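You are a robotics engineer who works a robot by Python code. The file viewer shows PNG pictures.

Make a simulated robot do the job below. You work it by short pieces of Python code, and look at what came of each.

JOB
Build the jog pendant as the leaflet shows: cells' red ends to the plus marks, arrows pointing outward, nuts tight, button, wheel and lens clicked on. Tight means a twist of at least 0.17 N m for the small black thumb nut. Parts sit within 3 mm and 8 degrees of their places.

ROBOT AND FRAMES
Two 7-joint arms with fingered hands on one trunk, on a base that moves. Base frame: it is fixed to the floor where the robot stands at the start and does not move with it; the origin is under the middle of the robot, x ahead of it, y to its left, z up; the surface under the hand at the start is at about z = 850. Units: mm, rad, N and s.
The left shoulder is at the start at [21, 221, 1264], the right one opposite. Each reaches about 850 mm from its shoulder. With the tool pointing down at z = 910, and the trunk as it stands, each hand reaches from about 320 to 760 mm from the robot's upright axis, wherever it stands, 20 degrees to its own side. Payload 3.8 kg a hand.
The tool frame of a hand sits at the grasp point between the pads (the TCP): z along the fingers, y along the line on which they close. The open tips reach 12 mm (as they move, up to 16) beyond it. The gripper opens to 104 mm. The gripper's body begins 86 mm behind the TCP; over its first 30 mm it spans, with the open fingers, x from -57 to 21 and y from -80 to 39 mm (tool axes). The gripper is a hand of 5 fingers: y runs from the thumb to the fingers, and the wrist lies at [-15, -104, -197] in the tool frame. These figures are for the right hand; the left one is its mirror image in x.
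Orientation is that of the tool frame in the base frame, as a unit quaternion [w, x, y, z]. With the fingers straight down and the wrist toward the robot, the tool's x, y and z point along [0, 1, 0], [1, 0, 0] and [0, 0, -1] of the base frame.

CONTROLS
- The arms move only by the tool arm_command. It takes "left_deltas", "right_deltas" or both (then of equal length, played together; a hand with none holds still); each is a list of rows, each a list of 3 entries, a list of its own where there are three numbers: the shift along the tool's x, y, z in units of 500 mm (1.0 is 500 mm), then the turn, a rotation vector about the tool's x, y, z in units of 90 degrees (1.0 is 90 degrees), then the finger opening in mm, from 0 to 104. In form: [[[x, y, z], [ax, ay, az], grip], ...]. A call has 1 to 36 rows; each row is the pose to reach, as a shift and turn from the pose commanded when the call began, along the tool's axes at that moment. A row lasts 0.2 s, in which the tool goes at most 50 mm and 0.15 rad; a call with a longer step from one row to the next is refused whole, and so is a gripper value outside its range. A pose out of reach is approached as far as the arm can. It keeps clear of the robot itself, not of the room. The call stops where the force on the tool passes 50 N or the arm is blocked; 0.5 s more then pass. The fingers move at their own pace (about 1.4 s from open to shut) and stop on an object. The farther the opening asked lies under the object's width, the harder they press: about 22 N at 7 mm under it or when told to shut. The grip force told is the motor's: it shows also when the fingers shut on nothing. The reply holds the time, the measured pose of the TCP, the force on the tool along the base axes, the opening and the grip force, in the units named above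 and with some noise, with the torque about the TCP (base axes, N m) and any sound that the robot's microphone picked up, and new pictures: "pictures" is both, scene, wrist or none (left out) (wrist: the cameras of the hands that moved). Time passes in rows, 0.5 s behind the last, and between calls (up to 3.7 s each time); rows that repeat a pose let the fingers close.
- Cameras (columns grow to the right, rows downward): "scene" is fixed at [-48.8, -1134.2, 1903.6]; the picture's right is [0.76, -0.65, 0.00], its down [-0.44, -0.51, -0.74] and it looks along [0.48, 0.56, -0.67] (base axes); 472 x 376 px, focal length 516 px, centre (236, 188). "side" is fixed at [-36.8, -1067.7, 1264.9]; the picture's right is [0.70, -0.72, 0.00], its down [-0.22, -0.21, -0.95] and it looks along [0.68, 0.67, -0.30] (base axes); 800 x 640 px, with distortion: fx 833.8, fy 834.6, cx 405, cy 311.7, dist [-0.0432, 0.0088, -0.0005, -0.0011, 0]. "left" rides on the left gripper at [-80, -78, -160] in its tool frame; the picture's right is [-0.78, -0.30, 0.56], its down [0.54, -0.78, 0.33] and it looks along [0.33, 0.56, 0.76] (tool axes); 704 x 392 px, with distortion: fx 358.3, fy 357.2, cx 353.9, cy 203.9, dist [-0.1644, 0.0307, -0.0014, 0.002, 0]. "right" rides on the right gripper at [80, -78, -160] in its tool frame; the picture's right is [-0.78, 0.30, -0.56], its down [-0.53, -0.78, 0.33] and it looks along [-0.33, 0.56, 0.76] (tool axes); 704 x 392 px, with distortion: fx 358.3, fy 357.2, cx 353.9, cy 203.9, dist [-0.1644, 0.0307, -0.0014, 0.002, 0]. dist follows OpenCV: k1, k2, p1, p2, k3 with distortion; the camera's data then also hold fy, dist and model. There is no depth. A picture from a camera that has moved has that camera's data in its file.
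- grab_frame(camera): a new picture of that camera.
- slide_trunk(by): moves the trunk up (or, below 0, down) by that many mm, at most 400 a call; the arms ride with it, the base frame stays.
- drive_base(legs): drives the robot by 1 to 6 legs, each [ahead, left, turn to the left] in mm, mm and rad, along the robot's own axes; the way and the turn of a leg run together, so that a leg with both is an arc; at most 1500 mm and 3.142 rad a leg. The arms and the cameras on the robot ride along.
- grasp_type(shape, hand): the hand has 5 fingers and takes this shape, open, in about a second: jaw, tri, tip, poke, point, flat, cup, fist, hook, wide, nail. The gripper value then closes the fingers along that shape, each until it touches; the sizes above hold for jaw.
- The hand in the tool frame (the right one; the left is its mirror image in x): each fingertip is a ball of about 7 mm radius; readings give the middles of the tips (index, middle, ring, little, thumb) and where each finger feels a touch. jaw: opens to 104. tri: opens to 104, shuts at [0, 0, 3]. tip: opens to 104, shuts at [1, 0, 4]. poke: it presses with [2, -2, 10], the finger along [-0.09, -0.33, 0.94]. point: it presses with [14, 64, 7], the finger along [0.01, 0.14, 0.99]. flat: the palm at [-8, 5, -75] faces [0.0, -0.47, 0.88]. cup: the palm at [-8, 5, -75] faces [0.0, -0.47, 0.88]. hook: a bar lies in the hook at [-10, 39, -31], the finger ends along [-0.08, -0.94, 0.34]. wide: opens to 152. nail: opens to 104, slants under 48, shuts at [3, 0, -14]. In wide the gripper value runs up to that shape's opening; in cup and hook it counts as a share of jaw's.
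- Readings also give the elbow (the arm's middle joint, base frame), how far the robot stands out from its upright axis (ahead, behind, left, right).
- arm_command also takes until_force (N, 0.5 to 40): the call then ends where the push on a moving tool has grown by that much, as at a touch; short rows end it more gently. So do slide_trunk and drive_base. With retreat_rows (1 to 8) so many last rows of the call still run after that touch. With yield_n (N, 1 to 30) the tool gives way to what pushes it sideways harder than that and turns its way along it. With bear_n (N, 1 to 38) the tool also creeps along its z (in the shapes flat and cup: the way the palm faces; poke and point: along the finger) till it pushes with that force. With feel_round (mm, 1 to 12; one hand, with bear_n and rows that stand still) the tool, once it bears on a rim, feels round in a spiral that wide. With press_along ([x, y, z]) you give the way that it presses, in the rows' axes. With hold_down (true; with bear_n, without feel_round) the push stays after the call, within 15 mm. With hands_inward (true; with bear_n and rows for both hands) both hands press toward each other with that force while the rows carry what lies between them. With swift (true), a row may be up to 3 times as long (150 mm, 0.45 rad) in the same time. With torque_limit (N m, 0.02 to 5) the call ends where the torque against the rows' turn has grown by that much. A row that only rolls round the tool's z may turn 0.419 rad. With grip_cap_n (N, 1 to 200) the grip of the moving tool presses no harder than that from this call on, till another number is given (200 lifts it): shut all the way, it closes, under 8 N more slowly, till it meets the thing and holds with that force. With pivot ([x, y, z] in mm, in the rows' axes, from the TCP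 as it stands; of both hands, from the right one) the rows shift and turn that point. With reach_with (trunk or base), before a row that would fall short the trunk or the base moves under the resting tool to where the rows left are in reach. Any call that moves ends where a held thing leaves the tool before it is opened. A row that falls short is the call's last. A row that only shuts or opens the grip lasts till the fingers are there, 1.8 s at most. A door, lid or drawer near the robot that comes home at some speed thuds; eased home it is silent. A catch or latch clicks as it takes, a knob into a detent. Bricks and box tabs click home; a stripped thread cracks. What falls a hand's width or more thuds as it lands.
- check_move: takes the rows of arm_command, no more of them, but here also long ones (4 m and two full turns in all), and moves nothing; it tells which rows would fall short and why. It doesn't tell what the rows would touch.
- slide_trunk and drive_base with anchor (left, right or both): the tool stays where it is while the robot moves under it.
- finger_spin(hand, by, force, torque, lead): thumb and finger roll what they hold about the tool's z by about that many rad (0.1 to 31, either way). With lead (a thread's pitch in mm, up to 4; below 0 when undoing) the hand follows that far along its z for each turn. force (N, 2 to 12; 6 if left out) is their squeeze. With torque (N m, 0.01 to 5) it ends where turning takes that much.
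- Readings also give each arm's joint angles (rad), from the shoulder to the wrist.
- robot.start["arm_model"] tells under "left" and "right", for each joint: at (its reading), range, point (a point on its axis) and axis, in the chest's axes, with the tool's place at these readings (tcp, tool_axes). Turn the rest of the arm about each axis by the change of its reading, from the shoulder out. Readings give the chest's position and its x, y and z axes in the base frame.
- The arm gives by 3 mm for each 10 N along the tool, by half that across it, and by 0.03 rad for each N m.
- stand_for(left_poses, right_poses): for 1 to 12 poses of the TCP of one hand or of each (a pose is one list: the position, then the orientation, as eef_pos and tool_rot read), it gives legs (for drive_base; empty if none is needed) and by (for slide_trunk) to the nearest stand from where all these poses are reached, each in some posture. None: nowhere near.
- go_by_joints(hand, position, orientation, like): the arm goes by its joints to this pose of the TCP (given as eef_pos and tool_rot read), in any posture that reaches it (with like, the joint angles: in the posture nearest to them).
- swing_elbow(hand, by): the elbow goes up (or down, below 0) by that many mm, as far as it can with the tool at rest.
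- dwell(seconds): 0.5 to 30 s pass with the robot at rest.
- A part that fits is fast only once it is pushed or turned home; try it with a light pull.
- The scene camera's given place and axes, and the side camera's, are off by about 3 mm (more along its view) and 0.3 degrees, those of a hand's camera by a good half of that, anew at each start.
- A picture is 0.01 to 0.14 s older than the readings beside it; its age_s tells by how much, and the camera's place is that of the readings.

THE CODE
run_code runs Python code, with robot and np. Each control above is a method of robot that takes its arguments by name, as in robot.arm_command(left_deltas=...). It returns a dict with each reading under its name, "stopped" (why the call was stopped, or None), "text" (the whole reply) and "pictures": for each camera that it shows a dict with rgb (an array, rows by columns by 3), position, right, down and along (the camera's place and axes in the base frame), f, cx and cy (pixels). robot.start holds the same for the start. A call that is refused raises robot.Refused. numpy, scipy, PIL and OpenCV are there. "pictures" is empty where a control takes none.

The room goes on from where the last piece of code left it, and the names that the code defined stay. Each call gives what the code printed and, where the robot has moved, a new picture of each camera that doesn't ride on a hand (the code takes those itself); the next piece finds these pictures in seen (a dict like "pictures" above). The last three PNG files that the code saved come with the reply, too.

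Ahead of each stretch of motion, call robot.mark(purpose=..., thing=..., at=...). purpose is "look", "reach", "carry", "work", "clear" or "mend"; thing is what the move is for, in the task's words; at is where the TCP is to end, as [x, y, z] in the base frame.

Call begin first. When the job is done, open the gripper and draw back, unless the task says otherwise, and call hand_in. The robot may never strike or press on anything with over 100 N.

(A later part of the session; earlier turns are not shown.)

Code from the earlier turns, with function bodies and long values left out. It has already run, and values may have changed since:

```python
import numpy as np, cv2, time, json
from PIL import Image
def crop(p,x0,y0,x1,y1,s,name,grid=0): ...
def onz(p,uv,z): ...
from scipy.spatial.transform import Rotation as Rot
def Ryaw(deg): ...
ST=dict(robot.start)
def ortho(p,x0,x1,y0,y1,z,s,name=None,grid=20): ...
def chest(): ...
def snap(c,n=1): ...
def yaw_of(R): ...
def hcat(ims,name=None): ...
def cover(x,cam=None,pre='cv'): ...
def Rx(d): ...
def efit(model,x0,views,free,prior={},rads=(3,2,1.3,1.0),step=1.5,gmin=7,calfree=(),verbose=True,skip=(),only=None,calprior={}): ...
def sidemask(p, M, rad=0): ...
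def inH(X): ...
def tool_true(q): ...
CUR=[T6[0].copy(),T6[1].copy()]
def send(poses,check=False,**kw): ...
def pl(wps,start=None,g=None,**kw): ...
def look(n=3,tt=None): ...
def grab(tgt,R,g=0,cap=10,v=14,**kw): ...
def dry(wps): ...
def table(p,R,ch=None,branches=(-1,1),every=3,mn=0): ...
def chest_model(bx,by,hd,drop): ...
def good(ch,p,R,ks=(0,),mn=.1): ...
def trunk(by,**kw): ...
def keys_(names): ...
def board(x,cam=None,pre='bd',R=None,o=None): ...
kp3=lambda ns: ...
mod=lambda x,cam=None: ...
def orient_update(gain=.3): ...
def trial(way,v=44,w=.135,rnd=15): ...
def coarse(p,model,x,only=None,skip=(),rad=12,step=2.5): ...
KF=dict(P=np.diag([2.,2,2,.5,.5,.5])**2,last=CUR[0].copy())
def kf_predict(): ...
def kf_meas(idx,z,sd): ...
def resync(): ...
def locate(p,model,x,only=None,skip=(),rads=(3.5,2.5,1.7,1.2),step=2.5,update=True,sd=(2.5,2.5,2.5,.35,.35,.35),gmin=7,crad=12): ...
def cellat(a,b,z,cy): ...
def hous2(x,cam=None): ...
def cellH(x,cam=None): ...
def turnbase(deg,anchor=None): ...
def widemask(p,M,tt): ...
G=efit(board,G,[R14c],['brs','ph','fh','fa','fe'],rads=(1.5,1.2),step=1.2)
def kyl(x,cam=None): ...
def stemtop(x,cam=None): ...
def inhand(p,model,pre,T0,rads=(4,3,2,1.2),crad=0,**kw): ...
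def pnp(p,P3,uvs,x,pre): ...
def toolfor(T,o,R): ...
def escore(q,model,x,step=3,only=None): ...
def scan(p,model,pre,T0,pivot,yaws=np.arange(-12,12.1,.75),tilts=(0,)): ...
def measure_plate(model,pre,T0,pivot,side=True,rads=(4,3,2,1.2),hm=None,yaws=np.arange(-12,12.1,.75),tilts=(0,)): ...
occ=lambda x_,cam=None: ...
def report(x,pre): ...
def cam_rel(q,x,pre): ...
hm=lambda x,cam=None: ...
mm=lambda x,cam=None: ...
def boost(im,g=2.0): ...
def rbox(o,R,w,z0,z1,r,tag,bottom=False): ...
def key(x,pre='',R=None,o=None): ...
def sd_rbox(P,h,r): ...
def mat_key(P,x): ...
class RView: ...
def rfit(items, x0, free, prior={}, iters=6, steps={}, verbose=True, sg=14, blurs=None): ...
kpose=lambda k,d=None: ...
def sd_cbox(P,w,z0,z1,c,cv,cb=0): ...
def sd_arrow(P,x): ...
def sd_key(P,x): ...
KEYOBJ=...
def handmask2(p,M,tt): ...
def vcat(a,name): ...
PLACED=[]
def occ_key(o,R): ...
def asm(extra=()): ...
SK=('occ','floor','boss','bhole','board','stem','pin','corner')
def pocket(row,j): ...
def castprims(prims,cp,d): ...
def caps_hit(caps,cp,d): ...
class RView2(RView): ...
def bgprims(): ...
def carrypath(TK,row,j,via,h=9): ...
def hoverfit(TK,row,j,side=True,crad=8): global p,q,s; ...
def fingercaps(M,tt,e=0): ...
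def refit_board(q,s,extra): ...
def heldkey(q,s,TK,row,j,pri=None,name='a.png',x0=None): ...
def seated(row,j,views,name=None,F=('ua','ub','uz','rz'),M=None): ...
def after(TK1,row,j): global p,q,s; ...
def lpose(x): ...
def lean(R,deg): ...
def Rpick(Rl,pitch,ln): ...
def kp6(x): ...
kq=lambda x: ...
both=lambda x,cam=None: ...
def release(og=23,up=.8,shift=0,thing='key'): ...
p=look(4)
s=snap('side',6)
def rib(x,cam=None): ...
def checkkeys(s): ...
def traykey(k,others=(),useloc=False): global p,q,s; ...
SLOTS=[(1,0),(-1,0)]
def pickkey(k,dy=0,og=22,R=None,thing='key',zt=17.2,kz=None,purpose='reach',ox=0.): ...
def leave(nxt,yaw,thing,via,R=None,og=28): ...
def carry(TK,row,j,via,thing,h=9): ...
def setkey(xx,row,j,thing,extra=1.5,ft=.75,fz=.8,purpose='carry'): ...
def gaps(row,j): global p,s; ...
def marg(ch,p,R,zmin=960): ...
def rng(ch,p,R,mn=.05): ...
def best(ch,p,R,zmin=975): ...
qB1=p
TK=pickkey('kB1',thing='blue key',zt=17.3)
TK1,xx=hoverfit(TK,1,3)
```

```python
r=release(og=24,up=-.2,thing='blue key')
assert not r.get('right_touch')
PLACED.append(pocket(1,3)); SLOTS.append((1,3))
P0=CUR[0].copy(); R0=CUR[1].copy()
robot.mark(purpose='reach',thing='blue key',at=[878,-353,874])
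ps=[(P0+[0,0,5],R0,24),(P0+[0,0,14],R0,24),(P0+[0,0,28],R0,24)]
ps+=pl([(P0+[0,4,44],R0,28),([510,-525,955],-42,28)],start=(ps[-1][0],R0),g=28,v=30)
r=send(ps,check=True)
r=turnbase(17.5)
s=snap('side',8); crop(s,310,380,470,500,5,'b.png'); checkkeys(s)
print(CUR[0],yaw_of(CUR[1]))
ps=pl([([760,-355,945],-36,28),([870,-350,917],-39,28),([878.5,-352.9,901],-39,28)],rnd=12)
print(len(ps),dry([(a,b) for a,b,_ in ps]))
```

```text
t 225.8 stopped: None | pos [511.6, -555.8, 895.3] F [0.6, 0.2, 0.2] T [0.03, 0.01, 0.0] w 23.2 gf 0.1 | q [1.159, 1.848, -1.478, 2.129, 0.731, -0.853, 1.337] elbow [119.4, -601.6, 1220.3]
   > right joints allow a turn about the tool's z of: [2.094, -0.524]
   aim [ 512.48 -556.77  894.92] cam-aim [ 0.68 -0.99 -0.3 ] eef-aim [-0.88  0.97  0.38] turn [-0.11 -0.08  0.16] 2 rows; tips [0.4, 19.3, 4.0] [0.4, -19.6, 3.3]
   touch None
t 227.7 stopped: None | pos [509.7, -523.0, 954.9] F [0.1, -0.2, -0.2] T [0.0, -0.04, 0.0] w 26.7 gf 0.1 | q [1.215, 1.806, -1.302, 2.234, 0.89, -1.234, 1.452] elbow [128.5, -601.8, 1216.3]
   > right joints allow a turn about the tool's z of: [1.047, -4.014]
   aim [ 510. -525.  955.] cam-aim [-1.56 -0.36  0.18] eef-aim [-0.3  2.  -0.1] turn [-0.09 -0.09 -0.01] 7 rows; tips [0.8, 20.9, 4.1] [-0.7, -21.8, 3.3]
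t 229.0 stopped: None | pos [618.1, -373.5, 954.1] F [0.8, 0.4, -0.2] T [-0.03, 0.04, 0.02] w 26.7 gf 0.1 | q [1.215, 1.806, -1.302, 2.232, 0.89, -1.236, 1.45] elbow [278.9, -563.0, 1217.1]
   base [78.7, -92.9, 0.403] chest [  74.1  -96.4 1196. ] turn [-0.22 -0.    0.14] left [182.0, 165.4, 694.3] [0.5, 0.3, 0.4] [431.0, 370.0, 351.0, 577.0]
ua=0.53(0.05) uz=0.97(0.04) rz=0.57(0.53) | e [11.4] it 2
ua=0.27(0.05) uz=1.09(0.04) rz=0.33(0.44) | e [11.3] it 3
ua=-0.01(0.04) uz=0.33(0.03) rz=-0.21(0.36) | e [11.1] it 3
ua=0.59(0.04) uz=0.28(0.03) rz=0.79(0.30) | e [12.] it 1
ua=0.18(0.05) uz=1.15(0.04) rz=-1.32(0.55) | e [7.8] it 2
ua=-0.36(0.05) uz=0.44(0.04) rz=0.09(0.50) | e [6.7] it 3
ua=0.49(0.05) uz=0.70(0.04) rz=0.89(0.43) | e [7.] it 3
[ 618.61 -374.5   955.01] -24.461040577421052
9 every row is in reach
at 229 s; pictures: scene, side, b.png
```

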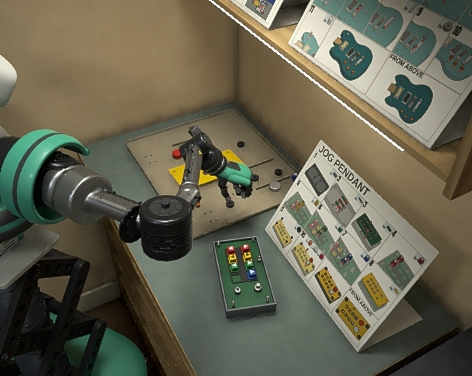

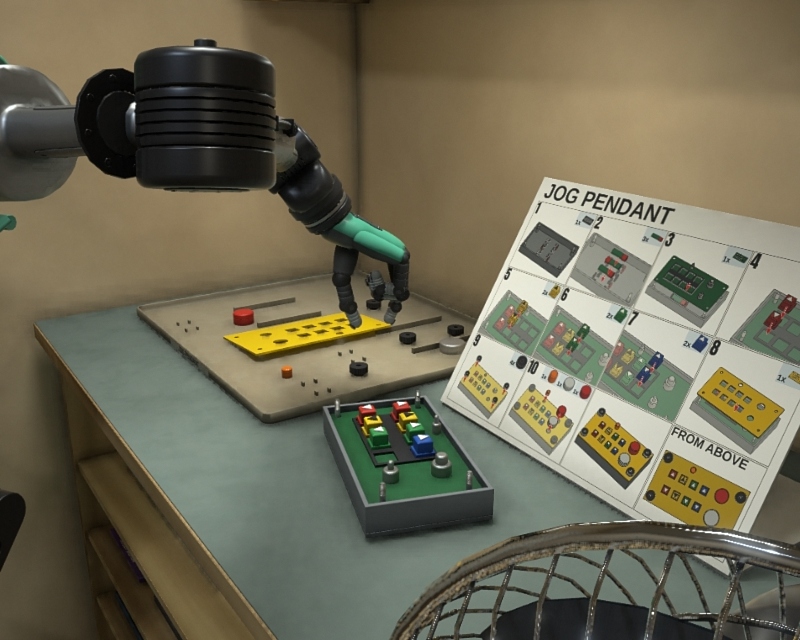

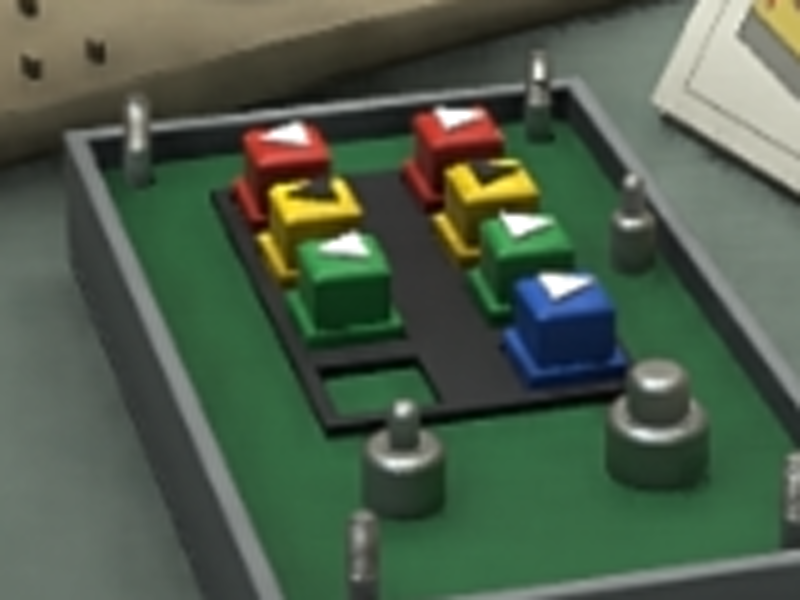

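```python
p=look(6); CUR0=CUR[0].copy()
q=locate(p,lambda x,cam=None:cover(x)+asm()(x),G,skip=SK,crad=10); qV=q
crop(q,0,0,704,392,2,'a.png')
hcat([ortho(qB1,820,960,-420,-260,850.5,5,grid=20),ortho(q,820,960,-420,-260,850.5,5,grid=20)],'b.png');
```

```text
[v47 n=179 e=0.14]
   cal v47 [ 0.67 -0.25  0.36 -0.02 -0.1  -0.25] sd [0.79 0.5  0.39 0.1  0.17 0.04]
   true-aim [ 0.25 -0.56  0.06] turn [0.   0.17 0.21]
at 229 s; pictures: a.png, b.png
```

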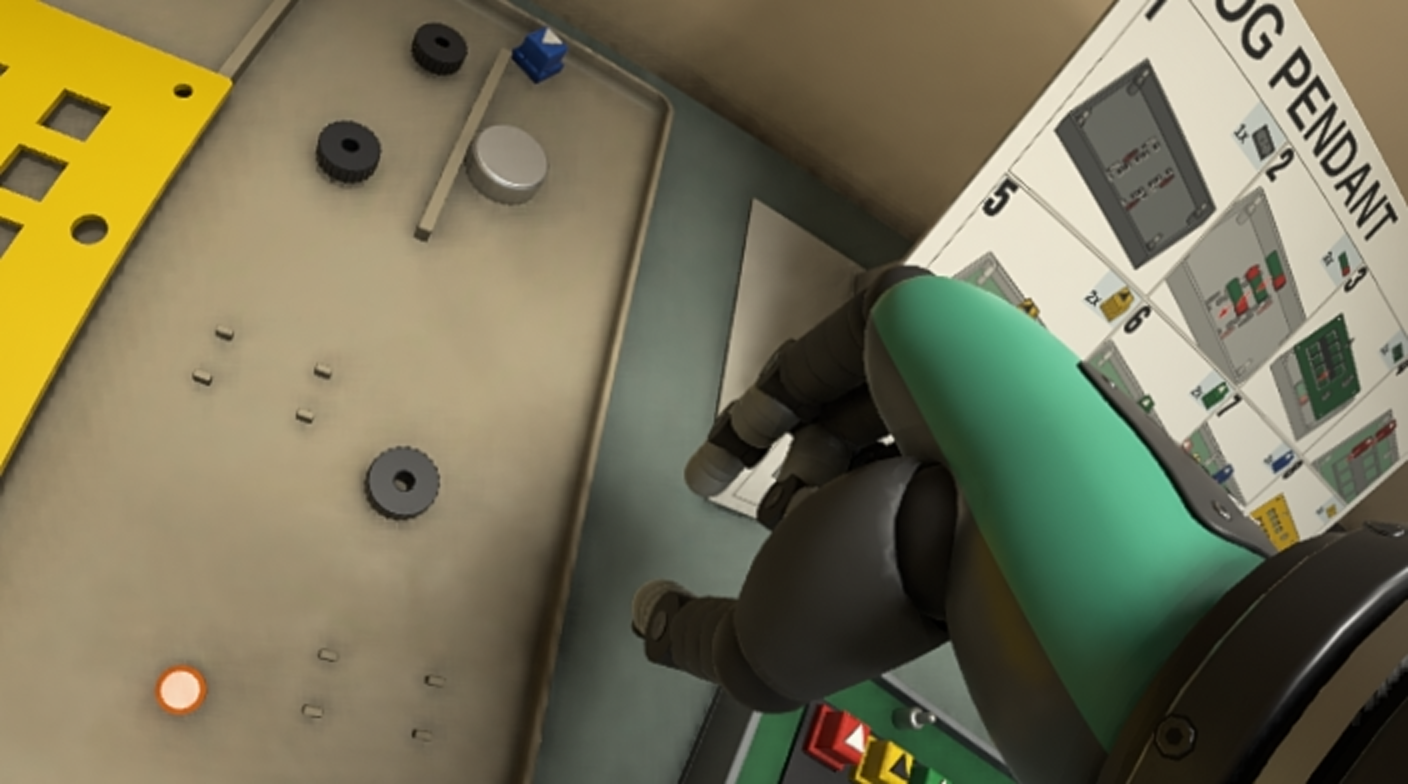

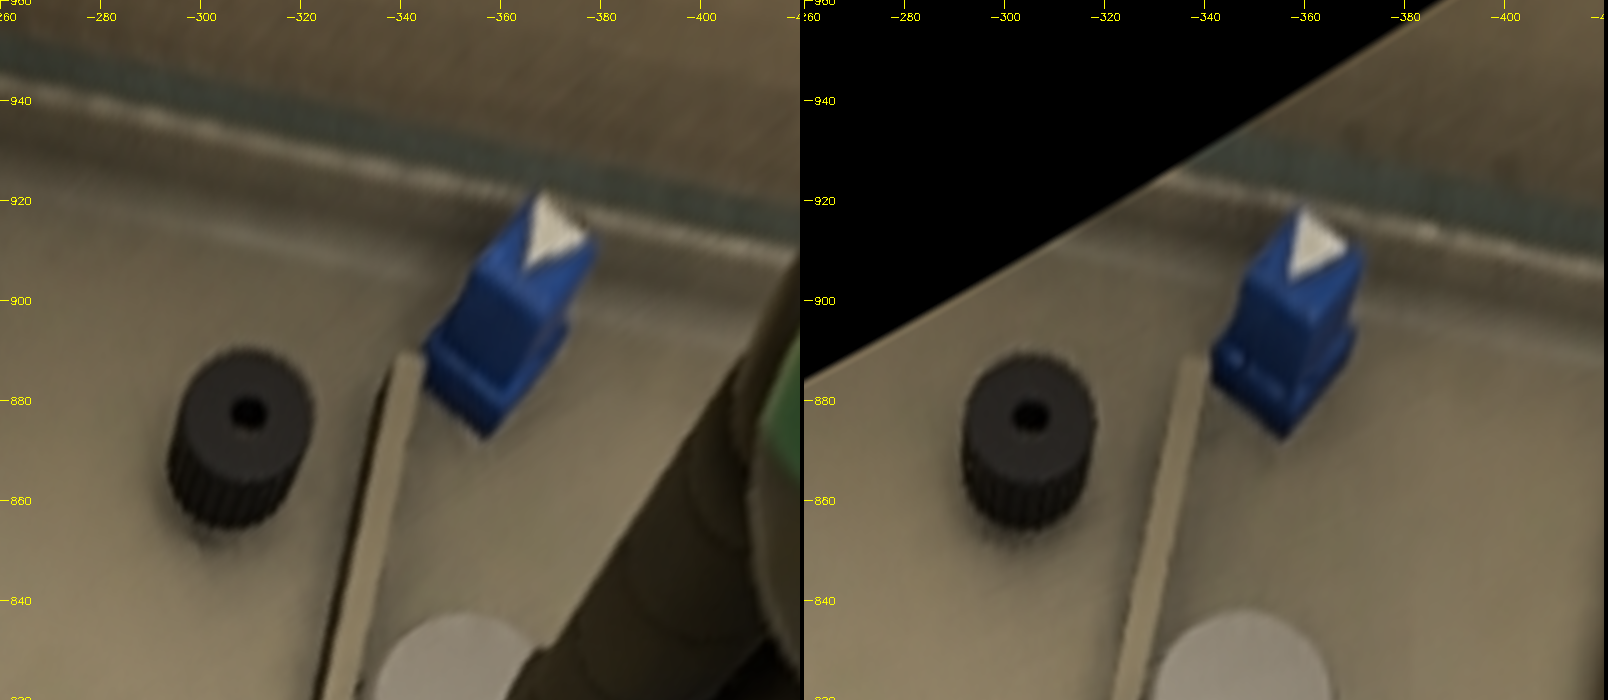

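```python
RB2=Ryaw(-39)@Rx(-3); print(-RB2[:,2])
ps=pl([([760,-355,945],Ryaw(-36)@Rx(-2),28),([866,-349,915],RB2,28),([875,-352,901],RB2,28)],rnd=12)
r=send(ps,check=True); resync()
traykey('kB2'); qB2=p
```

```text
[-0.04  0.03  1.  ]
t 231.1 stopped: None | pos [871.5, -350.7, 901.3] F [-0.5, -0.3, -0.1] T [0.04, -0.04, -0.01] w 26.7 gf 0.0 | q [1.311, 0.848, -1.229, 0.871, 0.691, -1.19, 1.234] elbow [464.2, -389.5, 1130.2]
   > right joints allow a turn about the tool's z of: [0.349, -1.222]
   aim [ 875. -352.  901.] cam-aim [-0.72 -1.67 -1.23] eef-aim [-3.5  1.3  0.3] turn [-0.21  0.22  0.19] 8 rows; tips [0.8, 20.9, 4.1] [-0.7, -21.8, 3.3]
dx=0.89(0.04) dy=-0.34(0.14) dz=-0.34(0.20) kB2a=141.69(0.35) | e [3.7] it 1
dx=0.89(0.04) dy=-0.35(0.15) dz=-0.40(0.22) kB2a=141.26(0.37) | e [3.5] it 4
at 231 s; pictures: scene, side, b.png, a.png
```

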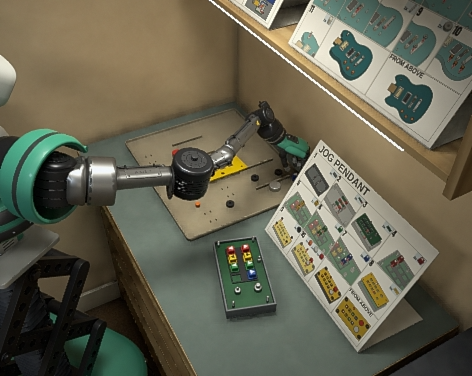

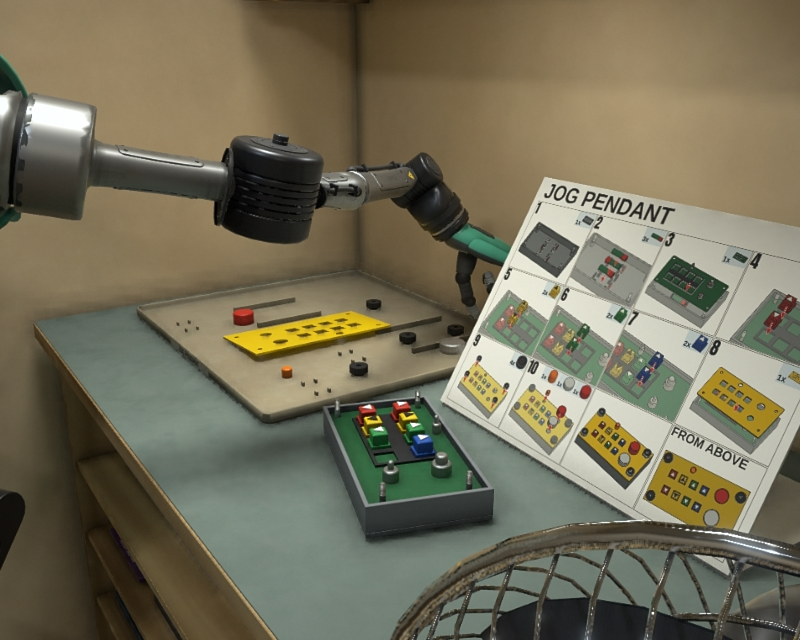

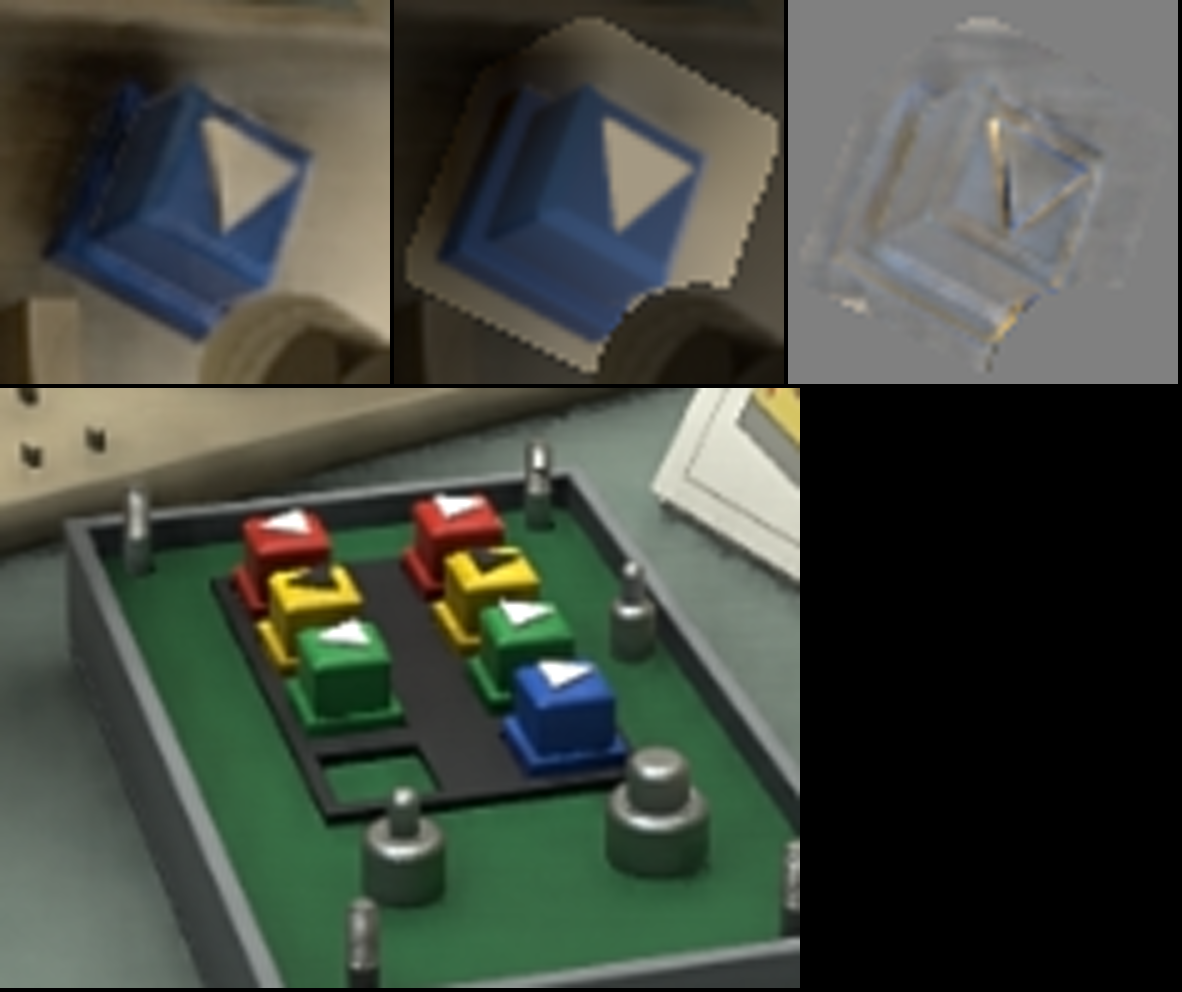

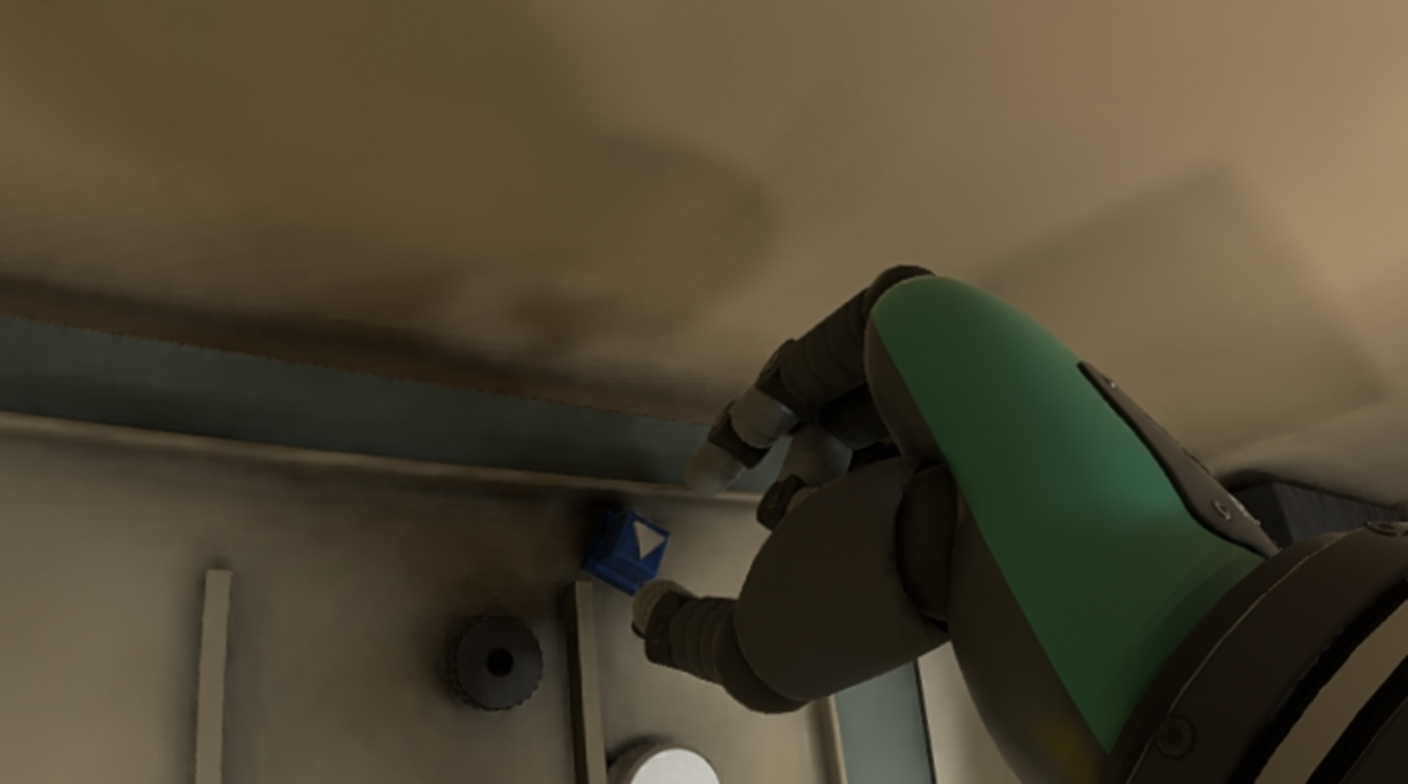

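```python
ok_,Rk=kpose('kB2')(G); dd=np.array([.89,-.35,-.4])
for nm_,uv in[('rib',(288,291.5)),('rib',(295.5,291.5)),('rib',(299,340)),('rim',(335,248)),('rim',(360,251)),('rim',(300,244))]:
    print(nm_,Rk.T@(onz(p,np.array([uv],float),864.)-dd-ok_))
hcat([crop(boost(p['rgb'],1.6),270,230,380,350,7,'tmp_.jpg',10)],'b.png');
```

```text
rib [ 17.74 -11.58   7.7 ]
rib [15.52 -7.2   7.7 ]
rib [40.74  5.45  7.7 ]
rim [-24.58   7.68   7.7 ]
rim [-33.06  26.5    7.7 ]
rim [-13.67 -15.98   7.7 ]
at 231 s; pictures: b.png
```

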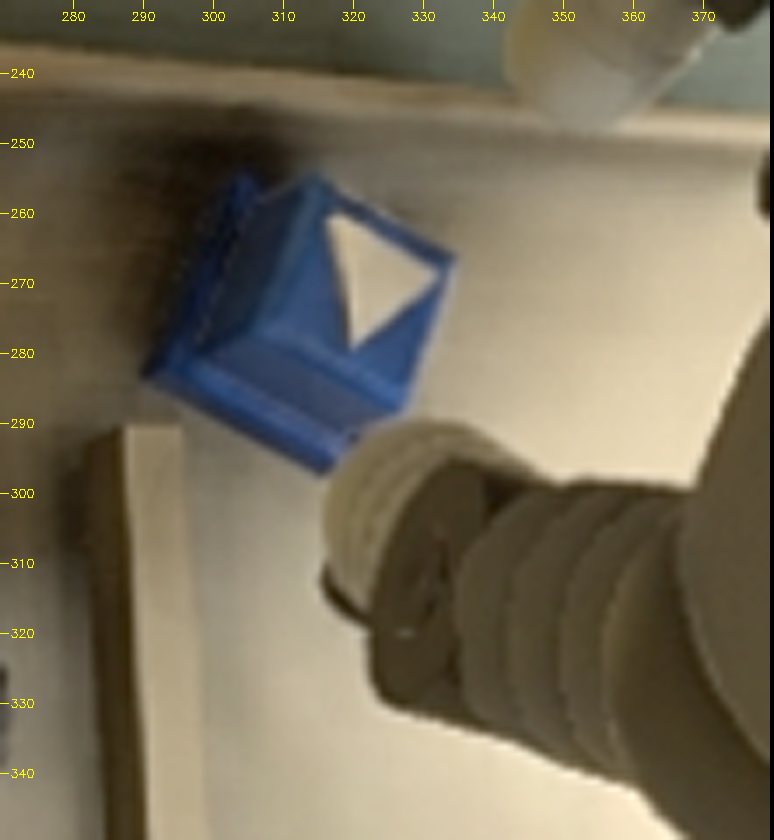

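```python
TK=pickkey('kB2',R=Ryaw(G['kB2a']-180)@Rx(-3),thing='blue key',zt=17.6,ox=-1.2,og=21); resync()
tp,ps=carrypath(TK,-1,3,[([850,-348,930],Ryaw(-38)@Rx(-3),0),([700,-380,952],Ryaw(-34),0),([570,-470,950],Ryaw(-31),0)],11)
print(len(ps),dry([(a,b) for a,b,_ in ps])); print(rng(chest(),tp,ps[-1][1]),rng(chest(),tp-[0,0,11],ps[-1][1]@Rx(-2)))
```

```text
t 233.2 stopped: None | pos [878.2, -353.8, 877.4] F [1.5, -1.4, 6.4] T [-0.07, -0.1, -0.03] w 11.7 gf 12.3 | q [1.283, 0.799, -1.229, 0.778, 0.674, -1.119, 1.236] elbow [468.4, -377.0, 1123.3]
   > right_mean force: [0.36, -1.54, 6.41]
   > right_touch: [[1.2, 12.6, 8.8], -, -, -, [0.2, -6.2, 3.6]]
   > right joints allow a turn about the tool's z of: [0.349, -1.222]
   aim [ 877.6  -354.23  874.31] cam-aim [ 1.48 -1.85  3.13] eef-aim [0.6  0.43 3.09] turn [-0.42 -0.26 -0.21] 7 rows; tips [0.8, 13.7, 3.9] [-0.6, -11.6, 3.1]
15 every row is in reach
0-196 m0.14 elz 900-1405 | 104-168 m0.14 elz 1220-1410 0-196 m0.14 elz 901-1394 | 104-168 m0.14 elz 1213-1399
at 233 s; pictures: scene, side
```

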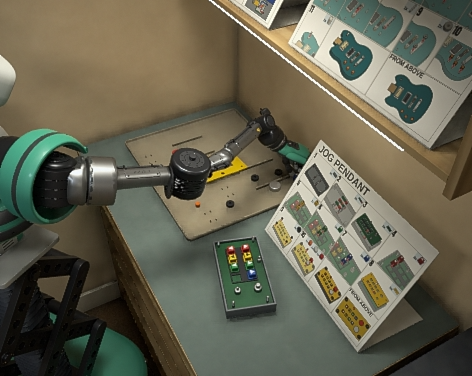

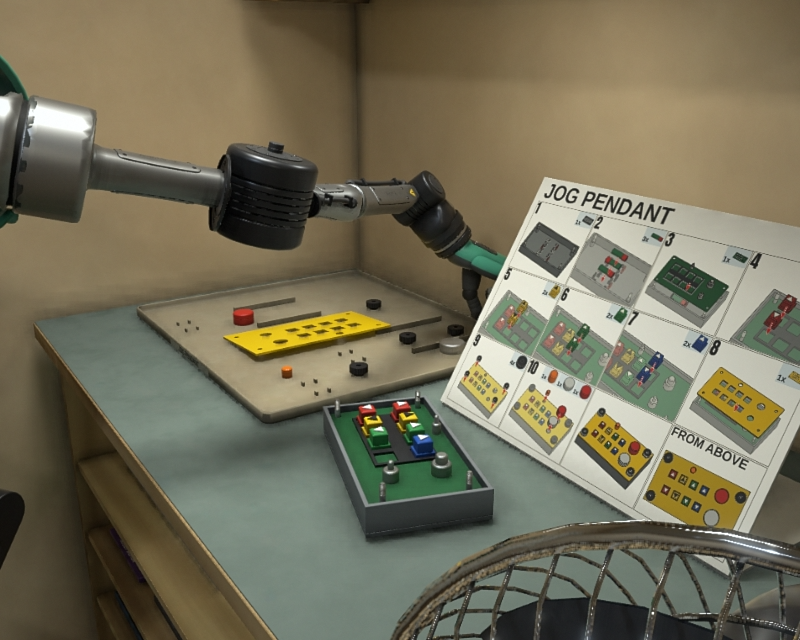

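```python
p=look(8)
hcat([crop(boost(p['rgb'],1.7),280,215,400,335,8,'tmp_.jpg',10)],'b.png'); print(CUR[0],TK[0])
```

```text
[ 877.95 -354.7   875.34] [ 2.9   0.85 16.38]
at 233 s; pictures: b.png
```

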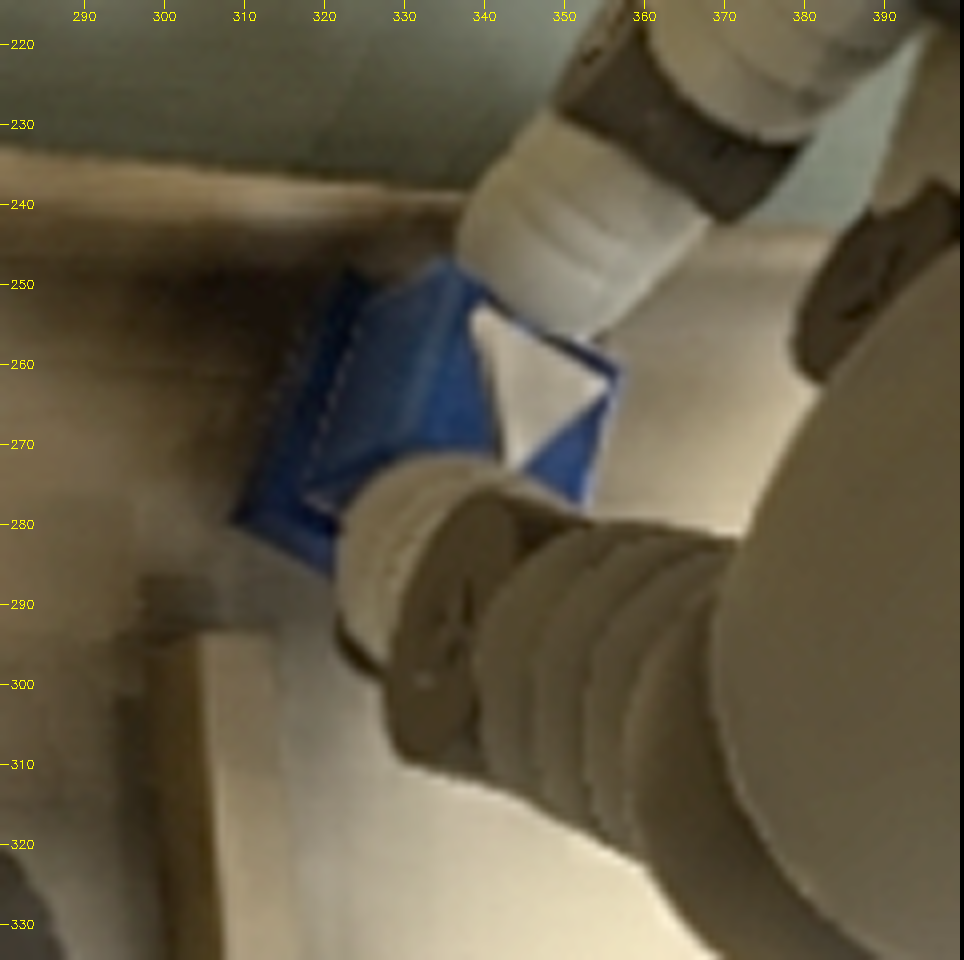

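```python
ok_,Rk=kpose('kB2')(G)
def kt(x): return CUR[0]+CUR[1]@[x['ux'],x['uy'],x['uz']],Rot.from_rotvec(CUR[1]@np.radians([x['ra'],x['rb'],x['rz']])).as_matrix()@Rk
x=dict(G,ux=1.6,uy=1.,uz=19.,ra=0.,rb=0.,rz=0.)
for it in range(3):
    v=RView2(p,*kt(x),KEYOBJ,x,CUR,ST['right_fingertips'],cell=9)
    x=rfit([(v,kt)],x,['ux','uy','uz','ra','rb','rz'],steps=dict(ra=1.2,rb=1.2,rz=1.2),iters=5,sg=[35,16,16][it],prior=dict(ux=(1.6,1.5),uy=(1.3,.8),uz=(19,1.5),ra=(0,2),rb=(0,2),rz=(0,3)))
Image.fromarray(v.show(7,1.7)).save('b.png'); xk2=x
```

```text
ux=1.61(0.24) uy=0.54(0.23) uz=20.32(0.32) ra=3.59(0.60) rb=1.27(0.56) rz=-1.25(0.51) | e [3.6] it 4
ux=1.57(0.27) uy=1.20(0.24) uz=20.56(0.39) ra=2.10(0.74) rb=1.45(0.63) rz=-2.34(0.77) | e [3.] it 4
ux=1.65(0.27) uy=1.11(0.26) uz=20.39(0.39) ra=2.13(0.72) rb=1.44(0.63) rz=-2.10(0.77) | e [3.1] it 4
at 233 s; pictures: b.png
```

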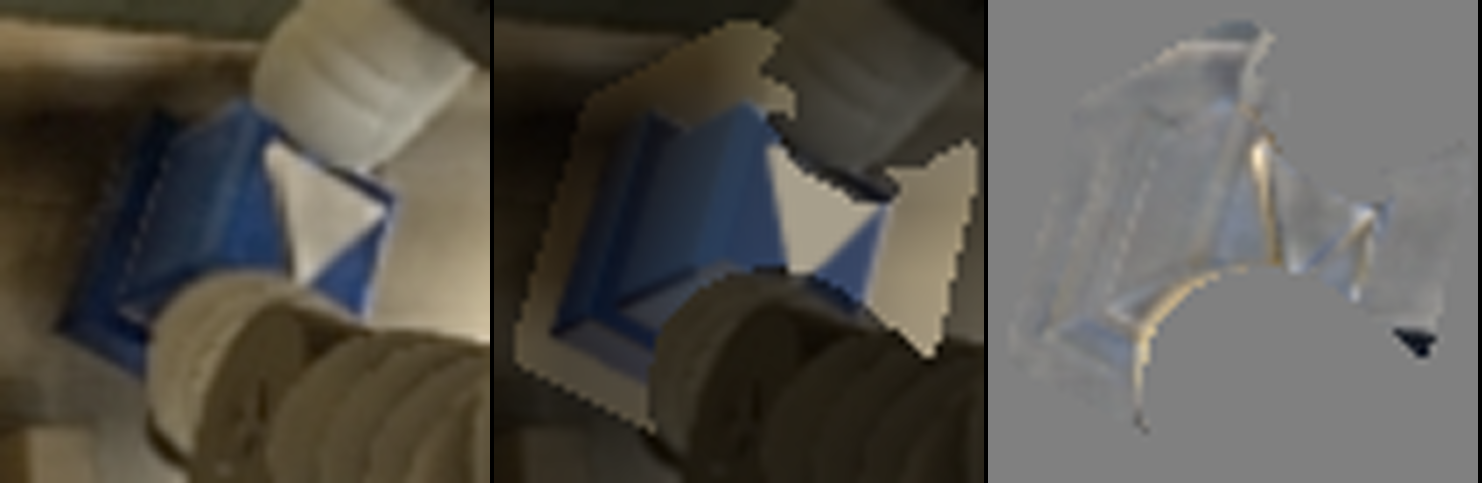

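```python
CUR[0]=np.array([877.6,-354.23,874.31]); R0=Ryaw(G['kB2a']-180)@Rx(-3); CUR[1]=R0; KF['last']=CUR[0].copy()
d=Rk@[3.5,6.5,0]; A=CUR[0]*[1,1,0]; B=A+d; Cc=B+R0[:,1]*[1,1,0]*1.1+R0[:,0]*[1,1,0]*.8
robot.mark(purpose='mend',thing='blue key',at=(Cc+[0,0,874]).round(0).tolist())
r=send([(A+[0,0,879],R0,0),(A+.5*d+[0,0,880],R0,0),(B+[0,0,879],R0,0),(B+[0,0,877.2],R0,0),(B+[0,0,877.2],R0,0),(B+[0,0,877.2],R0,23),(Cc+[0,0,875],R0,23),(Cc+[0,0,873.8],R0,23),(Cc+[0,0,873.8],R0,23),(Cc+[0,0,873.8],R0,0),(Cc+[0,0,873.8],R0,0)])
p=look(8)
x=dict(G,ux=1.3,uy=0.,uz=16.5,ra=0.,rb=0.,rz=0.)
for it in range(3):
    v=RView2(p,*kt(x),KEYOBJ,x,CUR,ST['right_fingertips'],cell=9)
    x=rfit([(v,kt)],x,['ux','uy','uz','ra','rb','rz'],steps=dict(ra=1.2,rb=1.2,rz=1.2),iters=5,sg=[35,16,16][it],prior=dict(ux=(1.3,1.5),uy=(0,.8),uz=(16.5,1.5),ra=(0,2),rb=(0,2),rz=(0,3)))
Image.fromarray(v.show(7,1.7)).save('b.png')
```

```text
t 238.0 stopped: None | pos [873.0, -356.1, 873.6] F [0.4, -0.9, 0.0] T [0.01, -0.02, 0.03] w 12.7 gf 12.2 | q [1.265, 0.827, -1.223, 0.824, 0.675, -1.131, 1.248] elbow [462.2, -384.5, 1121.2]
   > right_mean force: [-0.08, 0.13, 0.12]
   > right_touch: [[1.7, 8.2, 4.1], -, -, -, [0.0, -7.7, 2.8]]
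   > right joints allow a turn about the tool's z of: [0.349, -1.222]
   aim [ 872.16 -357.17  873.8 ] cam-aim [ 1.77 -1.11 -0.75] eef-aim [ 0.84  1.07 -0.2 ] turn [-0.33  0.07 -0.09] 11 rows; tips [2.0, 12.3, 4.2] [0.5, -12.8, 2.1]
ux=1.32(0.22) uy=-0.46(0.23) uz=17.81(0.28) ra=4.60(0.65) rb=-1.09(0.55) rz=-0.96(0.51) | e [3.5] it 4
ux=1.35(0.24) uy=-0.14(0.25) uz=18.10(0.30) ra=4.01(0.67) rb=-0.53(0.59) rz=-2.06(0.52) | e [3.1] it 4
ux=1.36(0.22) uy=-0.25(0.24) uz=18.02(0.29) ra=4.27(0.67) rb=-0.62(0.60) rz=-1.88(0.54) | e [3.1] it 4
at 238 s; pictures: scene, side, b.png
```

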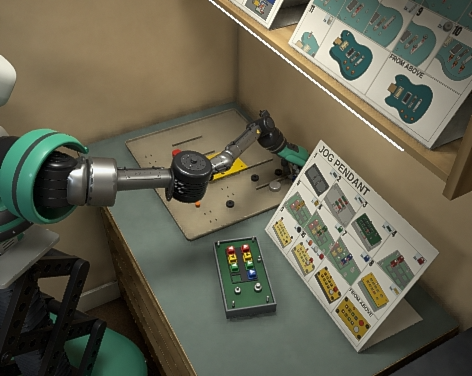

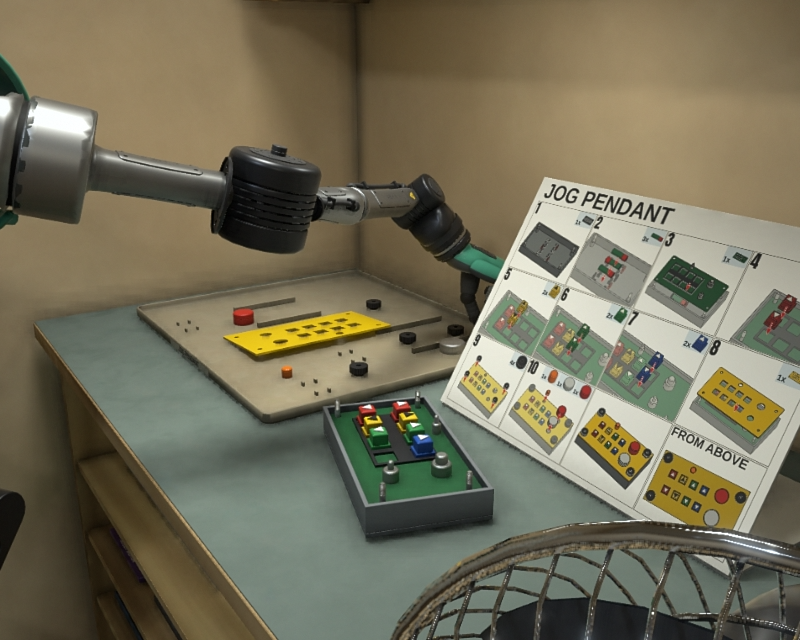

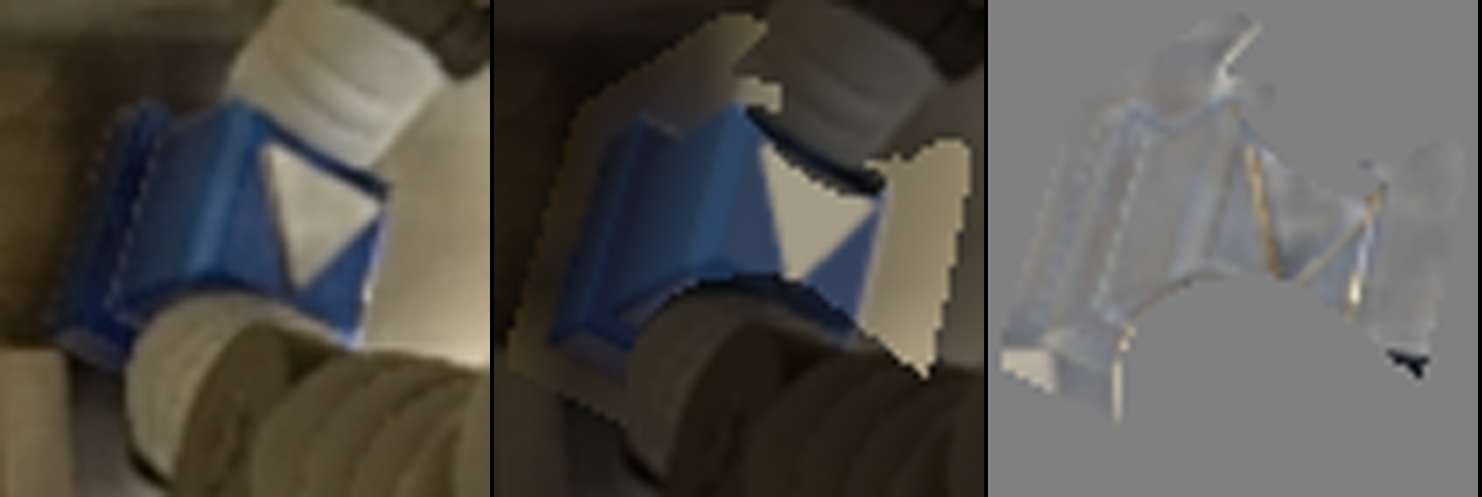

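```python
TK=(np.array([1.3,-.2,17.3]),CUR[1].T@Rk); resync()
r=carry(TK,-1,3,[([846,-350,930],Ryaw(-38)@Rx(-3)),([700,-380,952],Ryaw(-34)@Rx(-2)),([570,-470,950],Ryaw(-31)@Rx(-2))],'blue key',h=11)
TK1,xx=hoverfit(TK,-1,3)
```

```text
t 241.5 stopped: None | pos [477.8, -535.4, 907.4] F [0.3, -0.6, -0.2] T [0.0, -0.05, 0.0] w 13.3 gf 12.1 | q [1.22, 2.459, -1.756, 2.384, 0.609, -0.698, 1.457] elbow [103.9, -551.5, 1277.7]
   > right_touch: [[1.6, 8.0, 4.2], -, -, -, [1.2, -8.5, 2.2]]
   > right joints allow a turn about the tool's z of: [1.92, -6.283]
   aim [ 478.62 -537.5   905.65] cam-aim [0.84 0.16 0.47] eef-aim [-0.82  2.1   1.75] turn [-0.1  -0.05  0.06] 15 rows; tips [2.0, 12.3, 4.2] [1.3, -12.8, 1.5]
 [v48 n=344 e=0.22]
   cal v48 [-1.1   0.11  0.65 -0.05  0.08 -0.07] sd [0.65 0.41 0.19 0.1  0.15 0.06]
   true-aim [ 0.08  0.25 -1.02] turn [-0.09  0.08 -0.  ]
   expected {'ua': -0.24, 'ub': 0.47, 'uz': 10.51, 'ra': -0.13, 'rb': 0.04, 'rz': -0.02}
ua=0.06(0.10) ub=0.76(0.07) uz=11.11(0.06) ra=-4.72(0.22) rb=0.63(0.32) rz=0.50(0.25) | e [7.9 5. ] it 4
ua=-0.08(0.11) ub=1.68(0.09) uz=11.29(0.06) ra=-2.39(0.27) rb=0.56(0.34) rz=1.35(0.28) | e [6.7 4.8] it 2
ua=-0.40(0.09) ub=2.99(0.08) uz=11.38(0.07) ra=1.15(0.26) rb=0.87(0.27) rz=1.68(0.27) | e [5.6 4.8] it 2
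ua=-0.38(0.09) ub=3.21(0.08) uz=11.32(0.08) ra=1.78(0.24) rb=0.80(0.29) rz=1.65(0.24) | e [5.3 4.9] it 2
ua=-0.37(0.10) ub=3.20(0.08) uz=11.29(0.07) ra=1.79(0.25) rb=0.80(0.31) rz=1.65(0.25) | e [5.3 4.9] it 1
   in tool [ 4.03 -0.28 16.5 ]
at 241 s; pictures: scene, side, b.png, a.png
```

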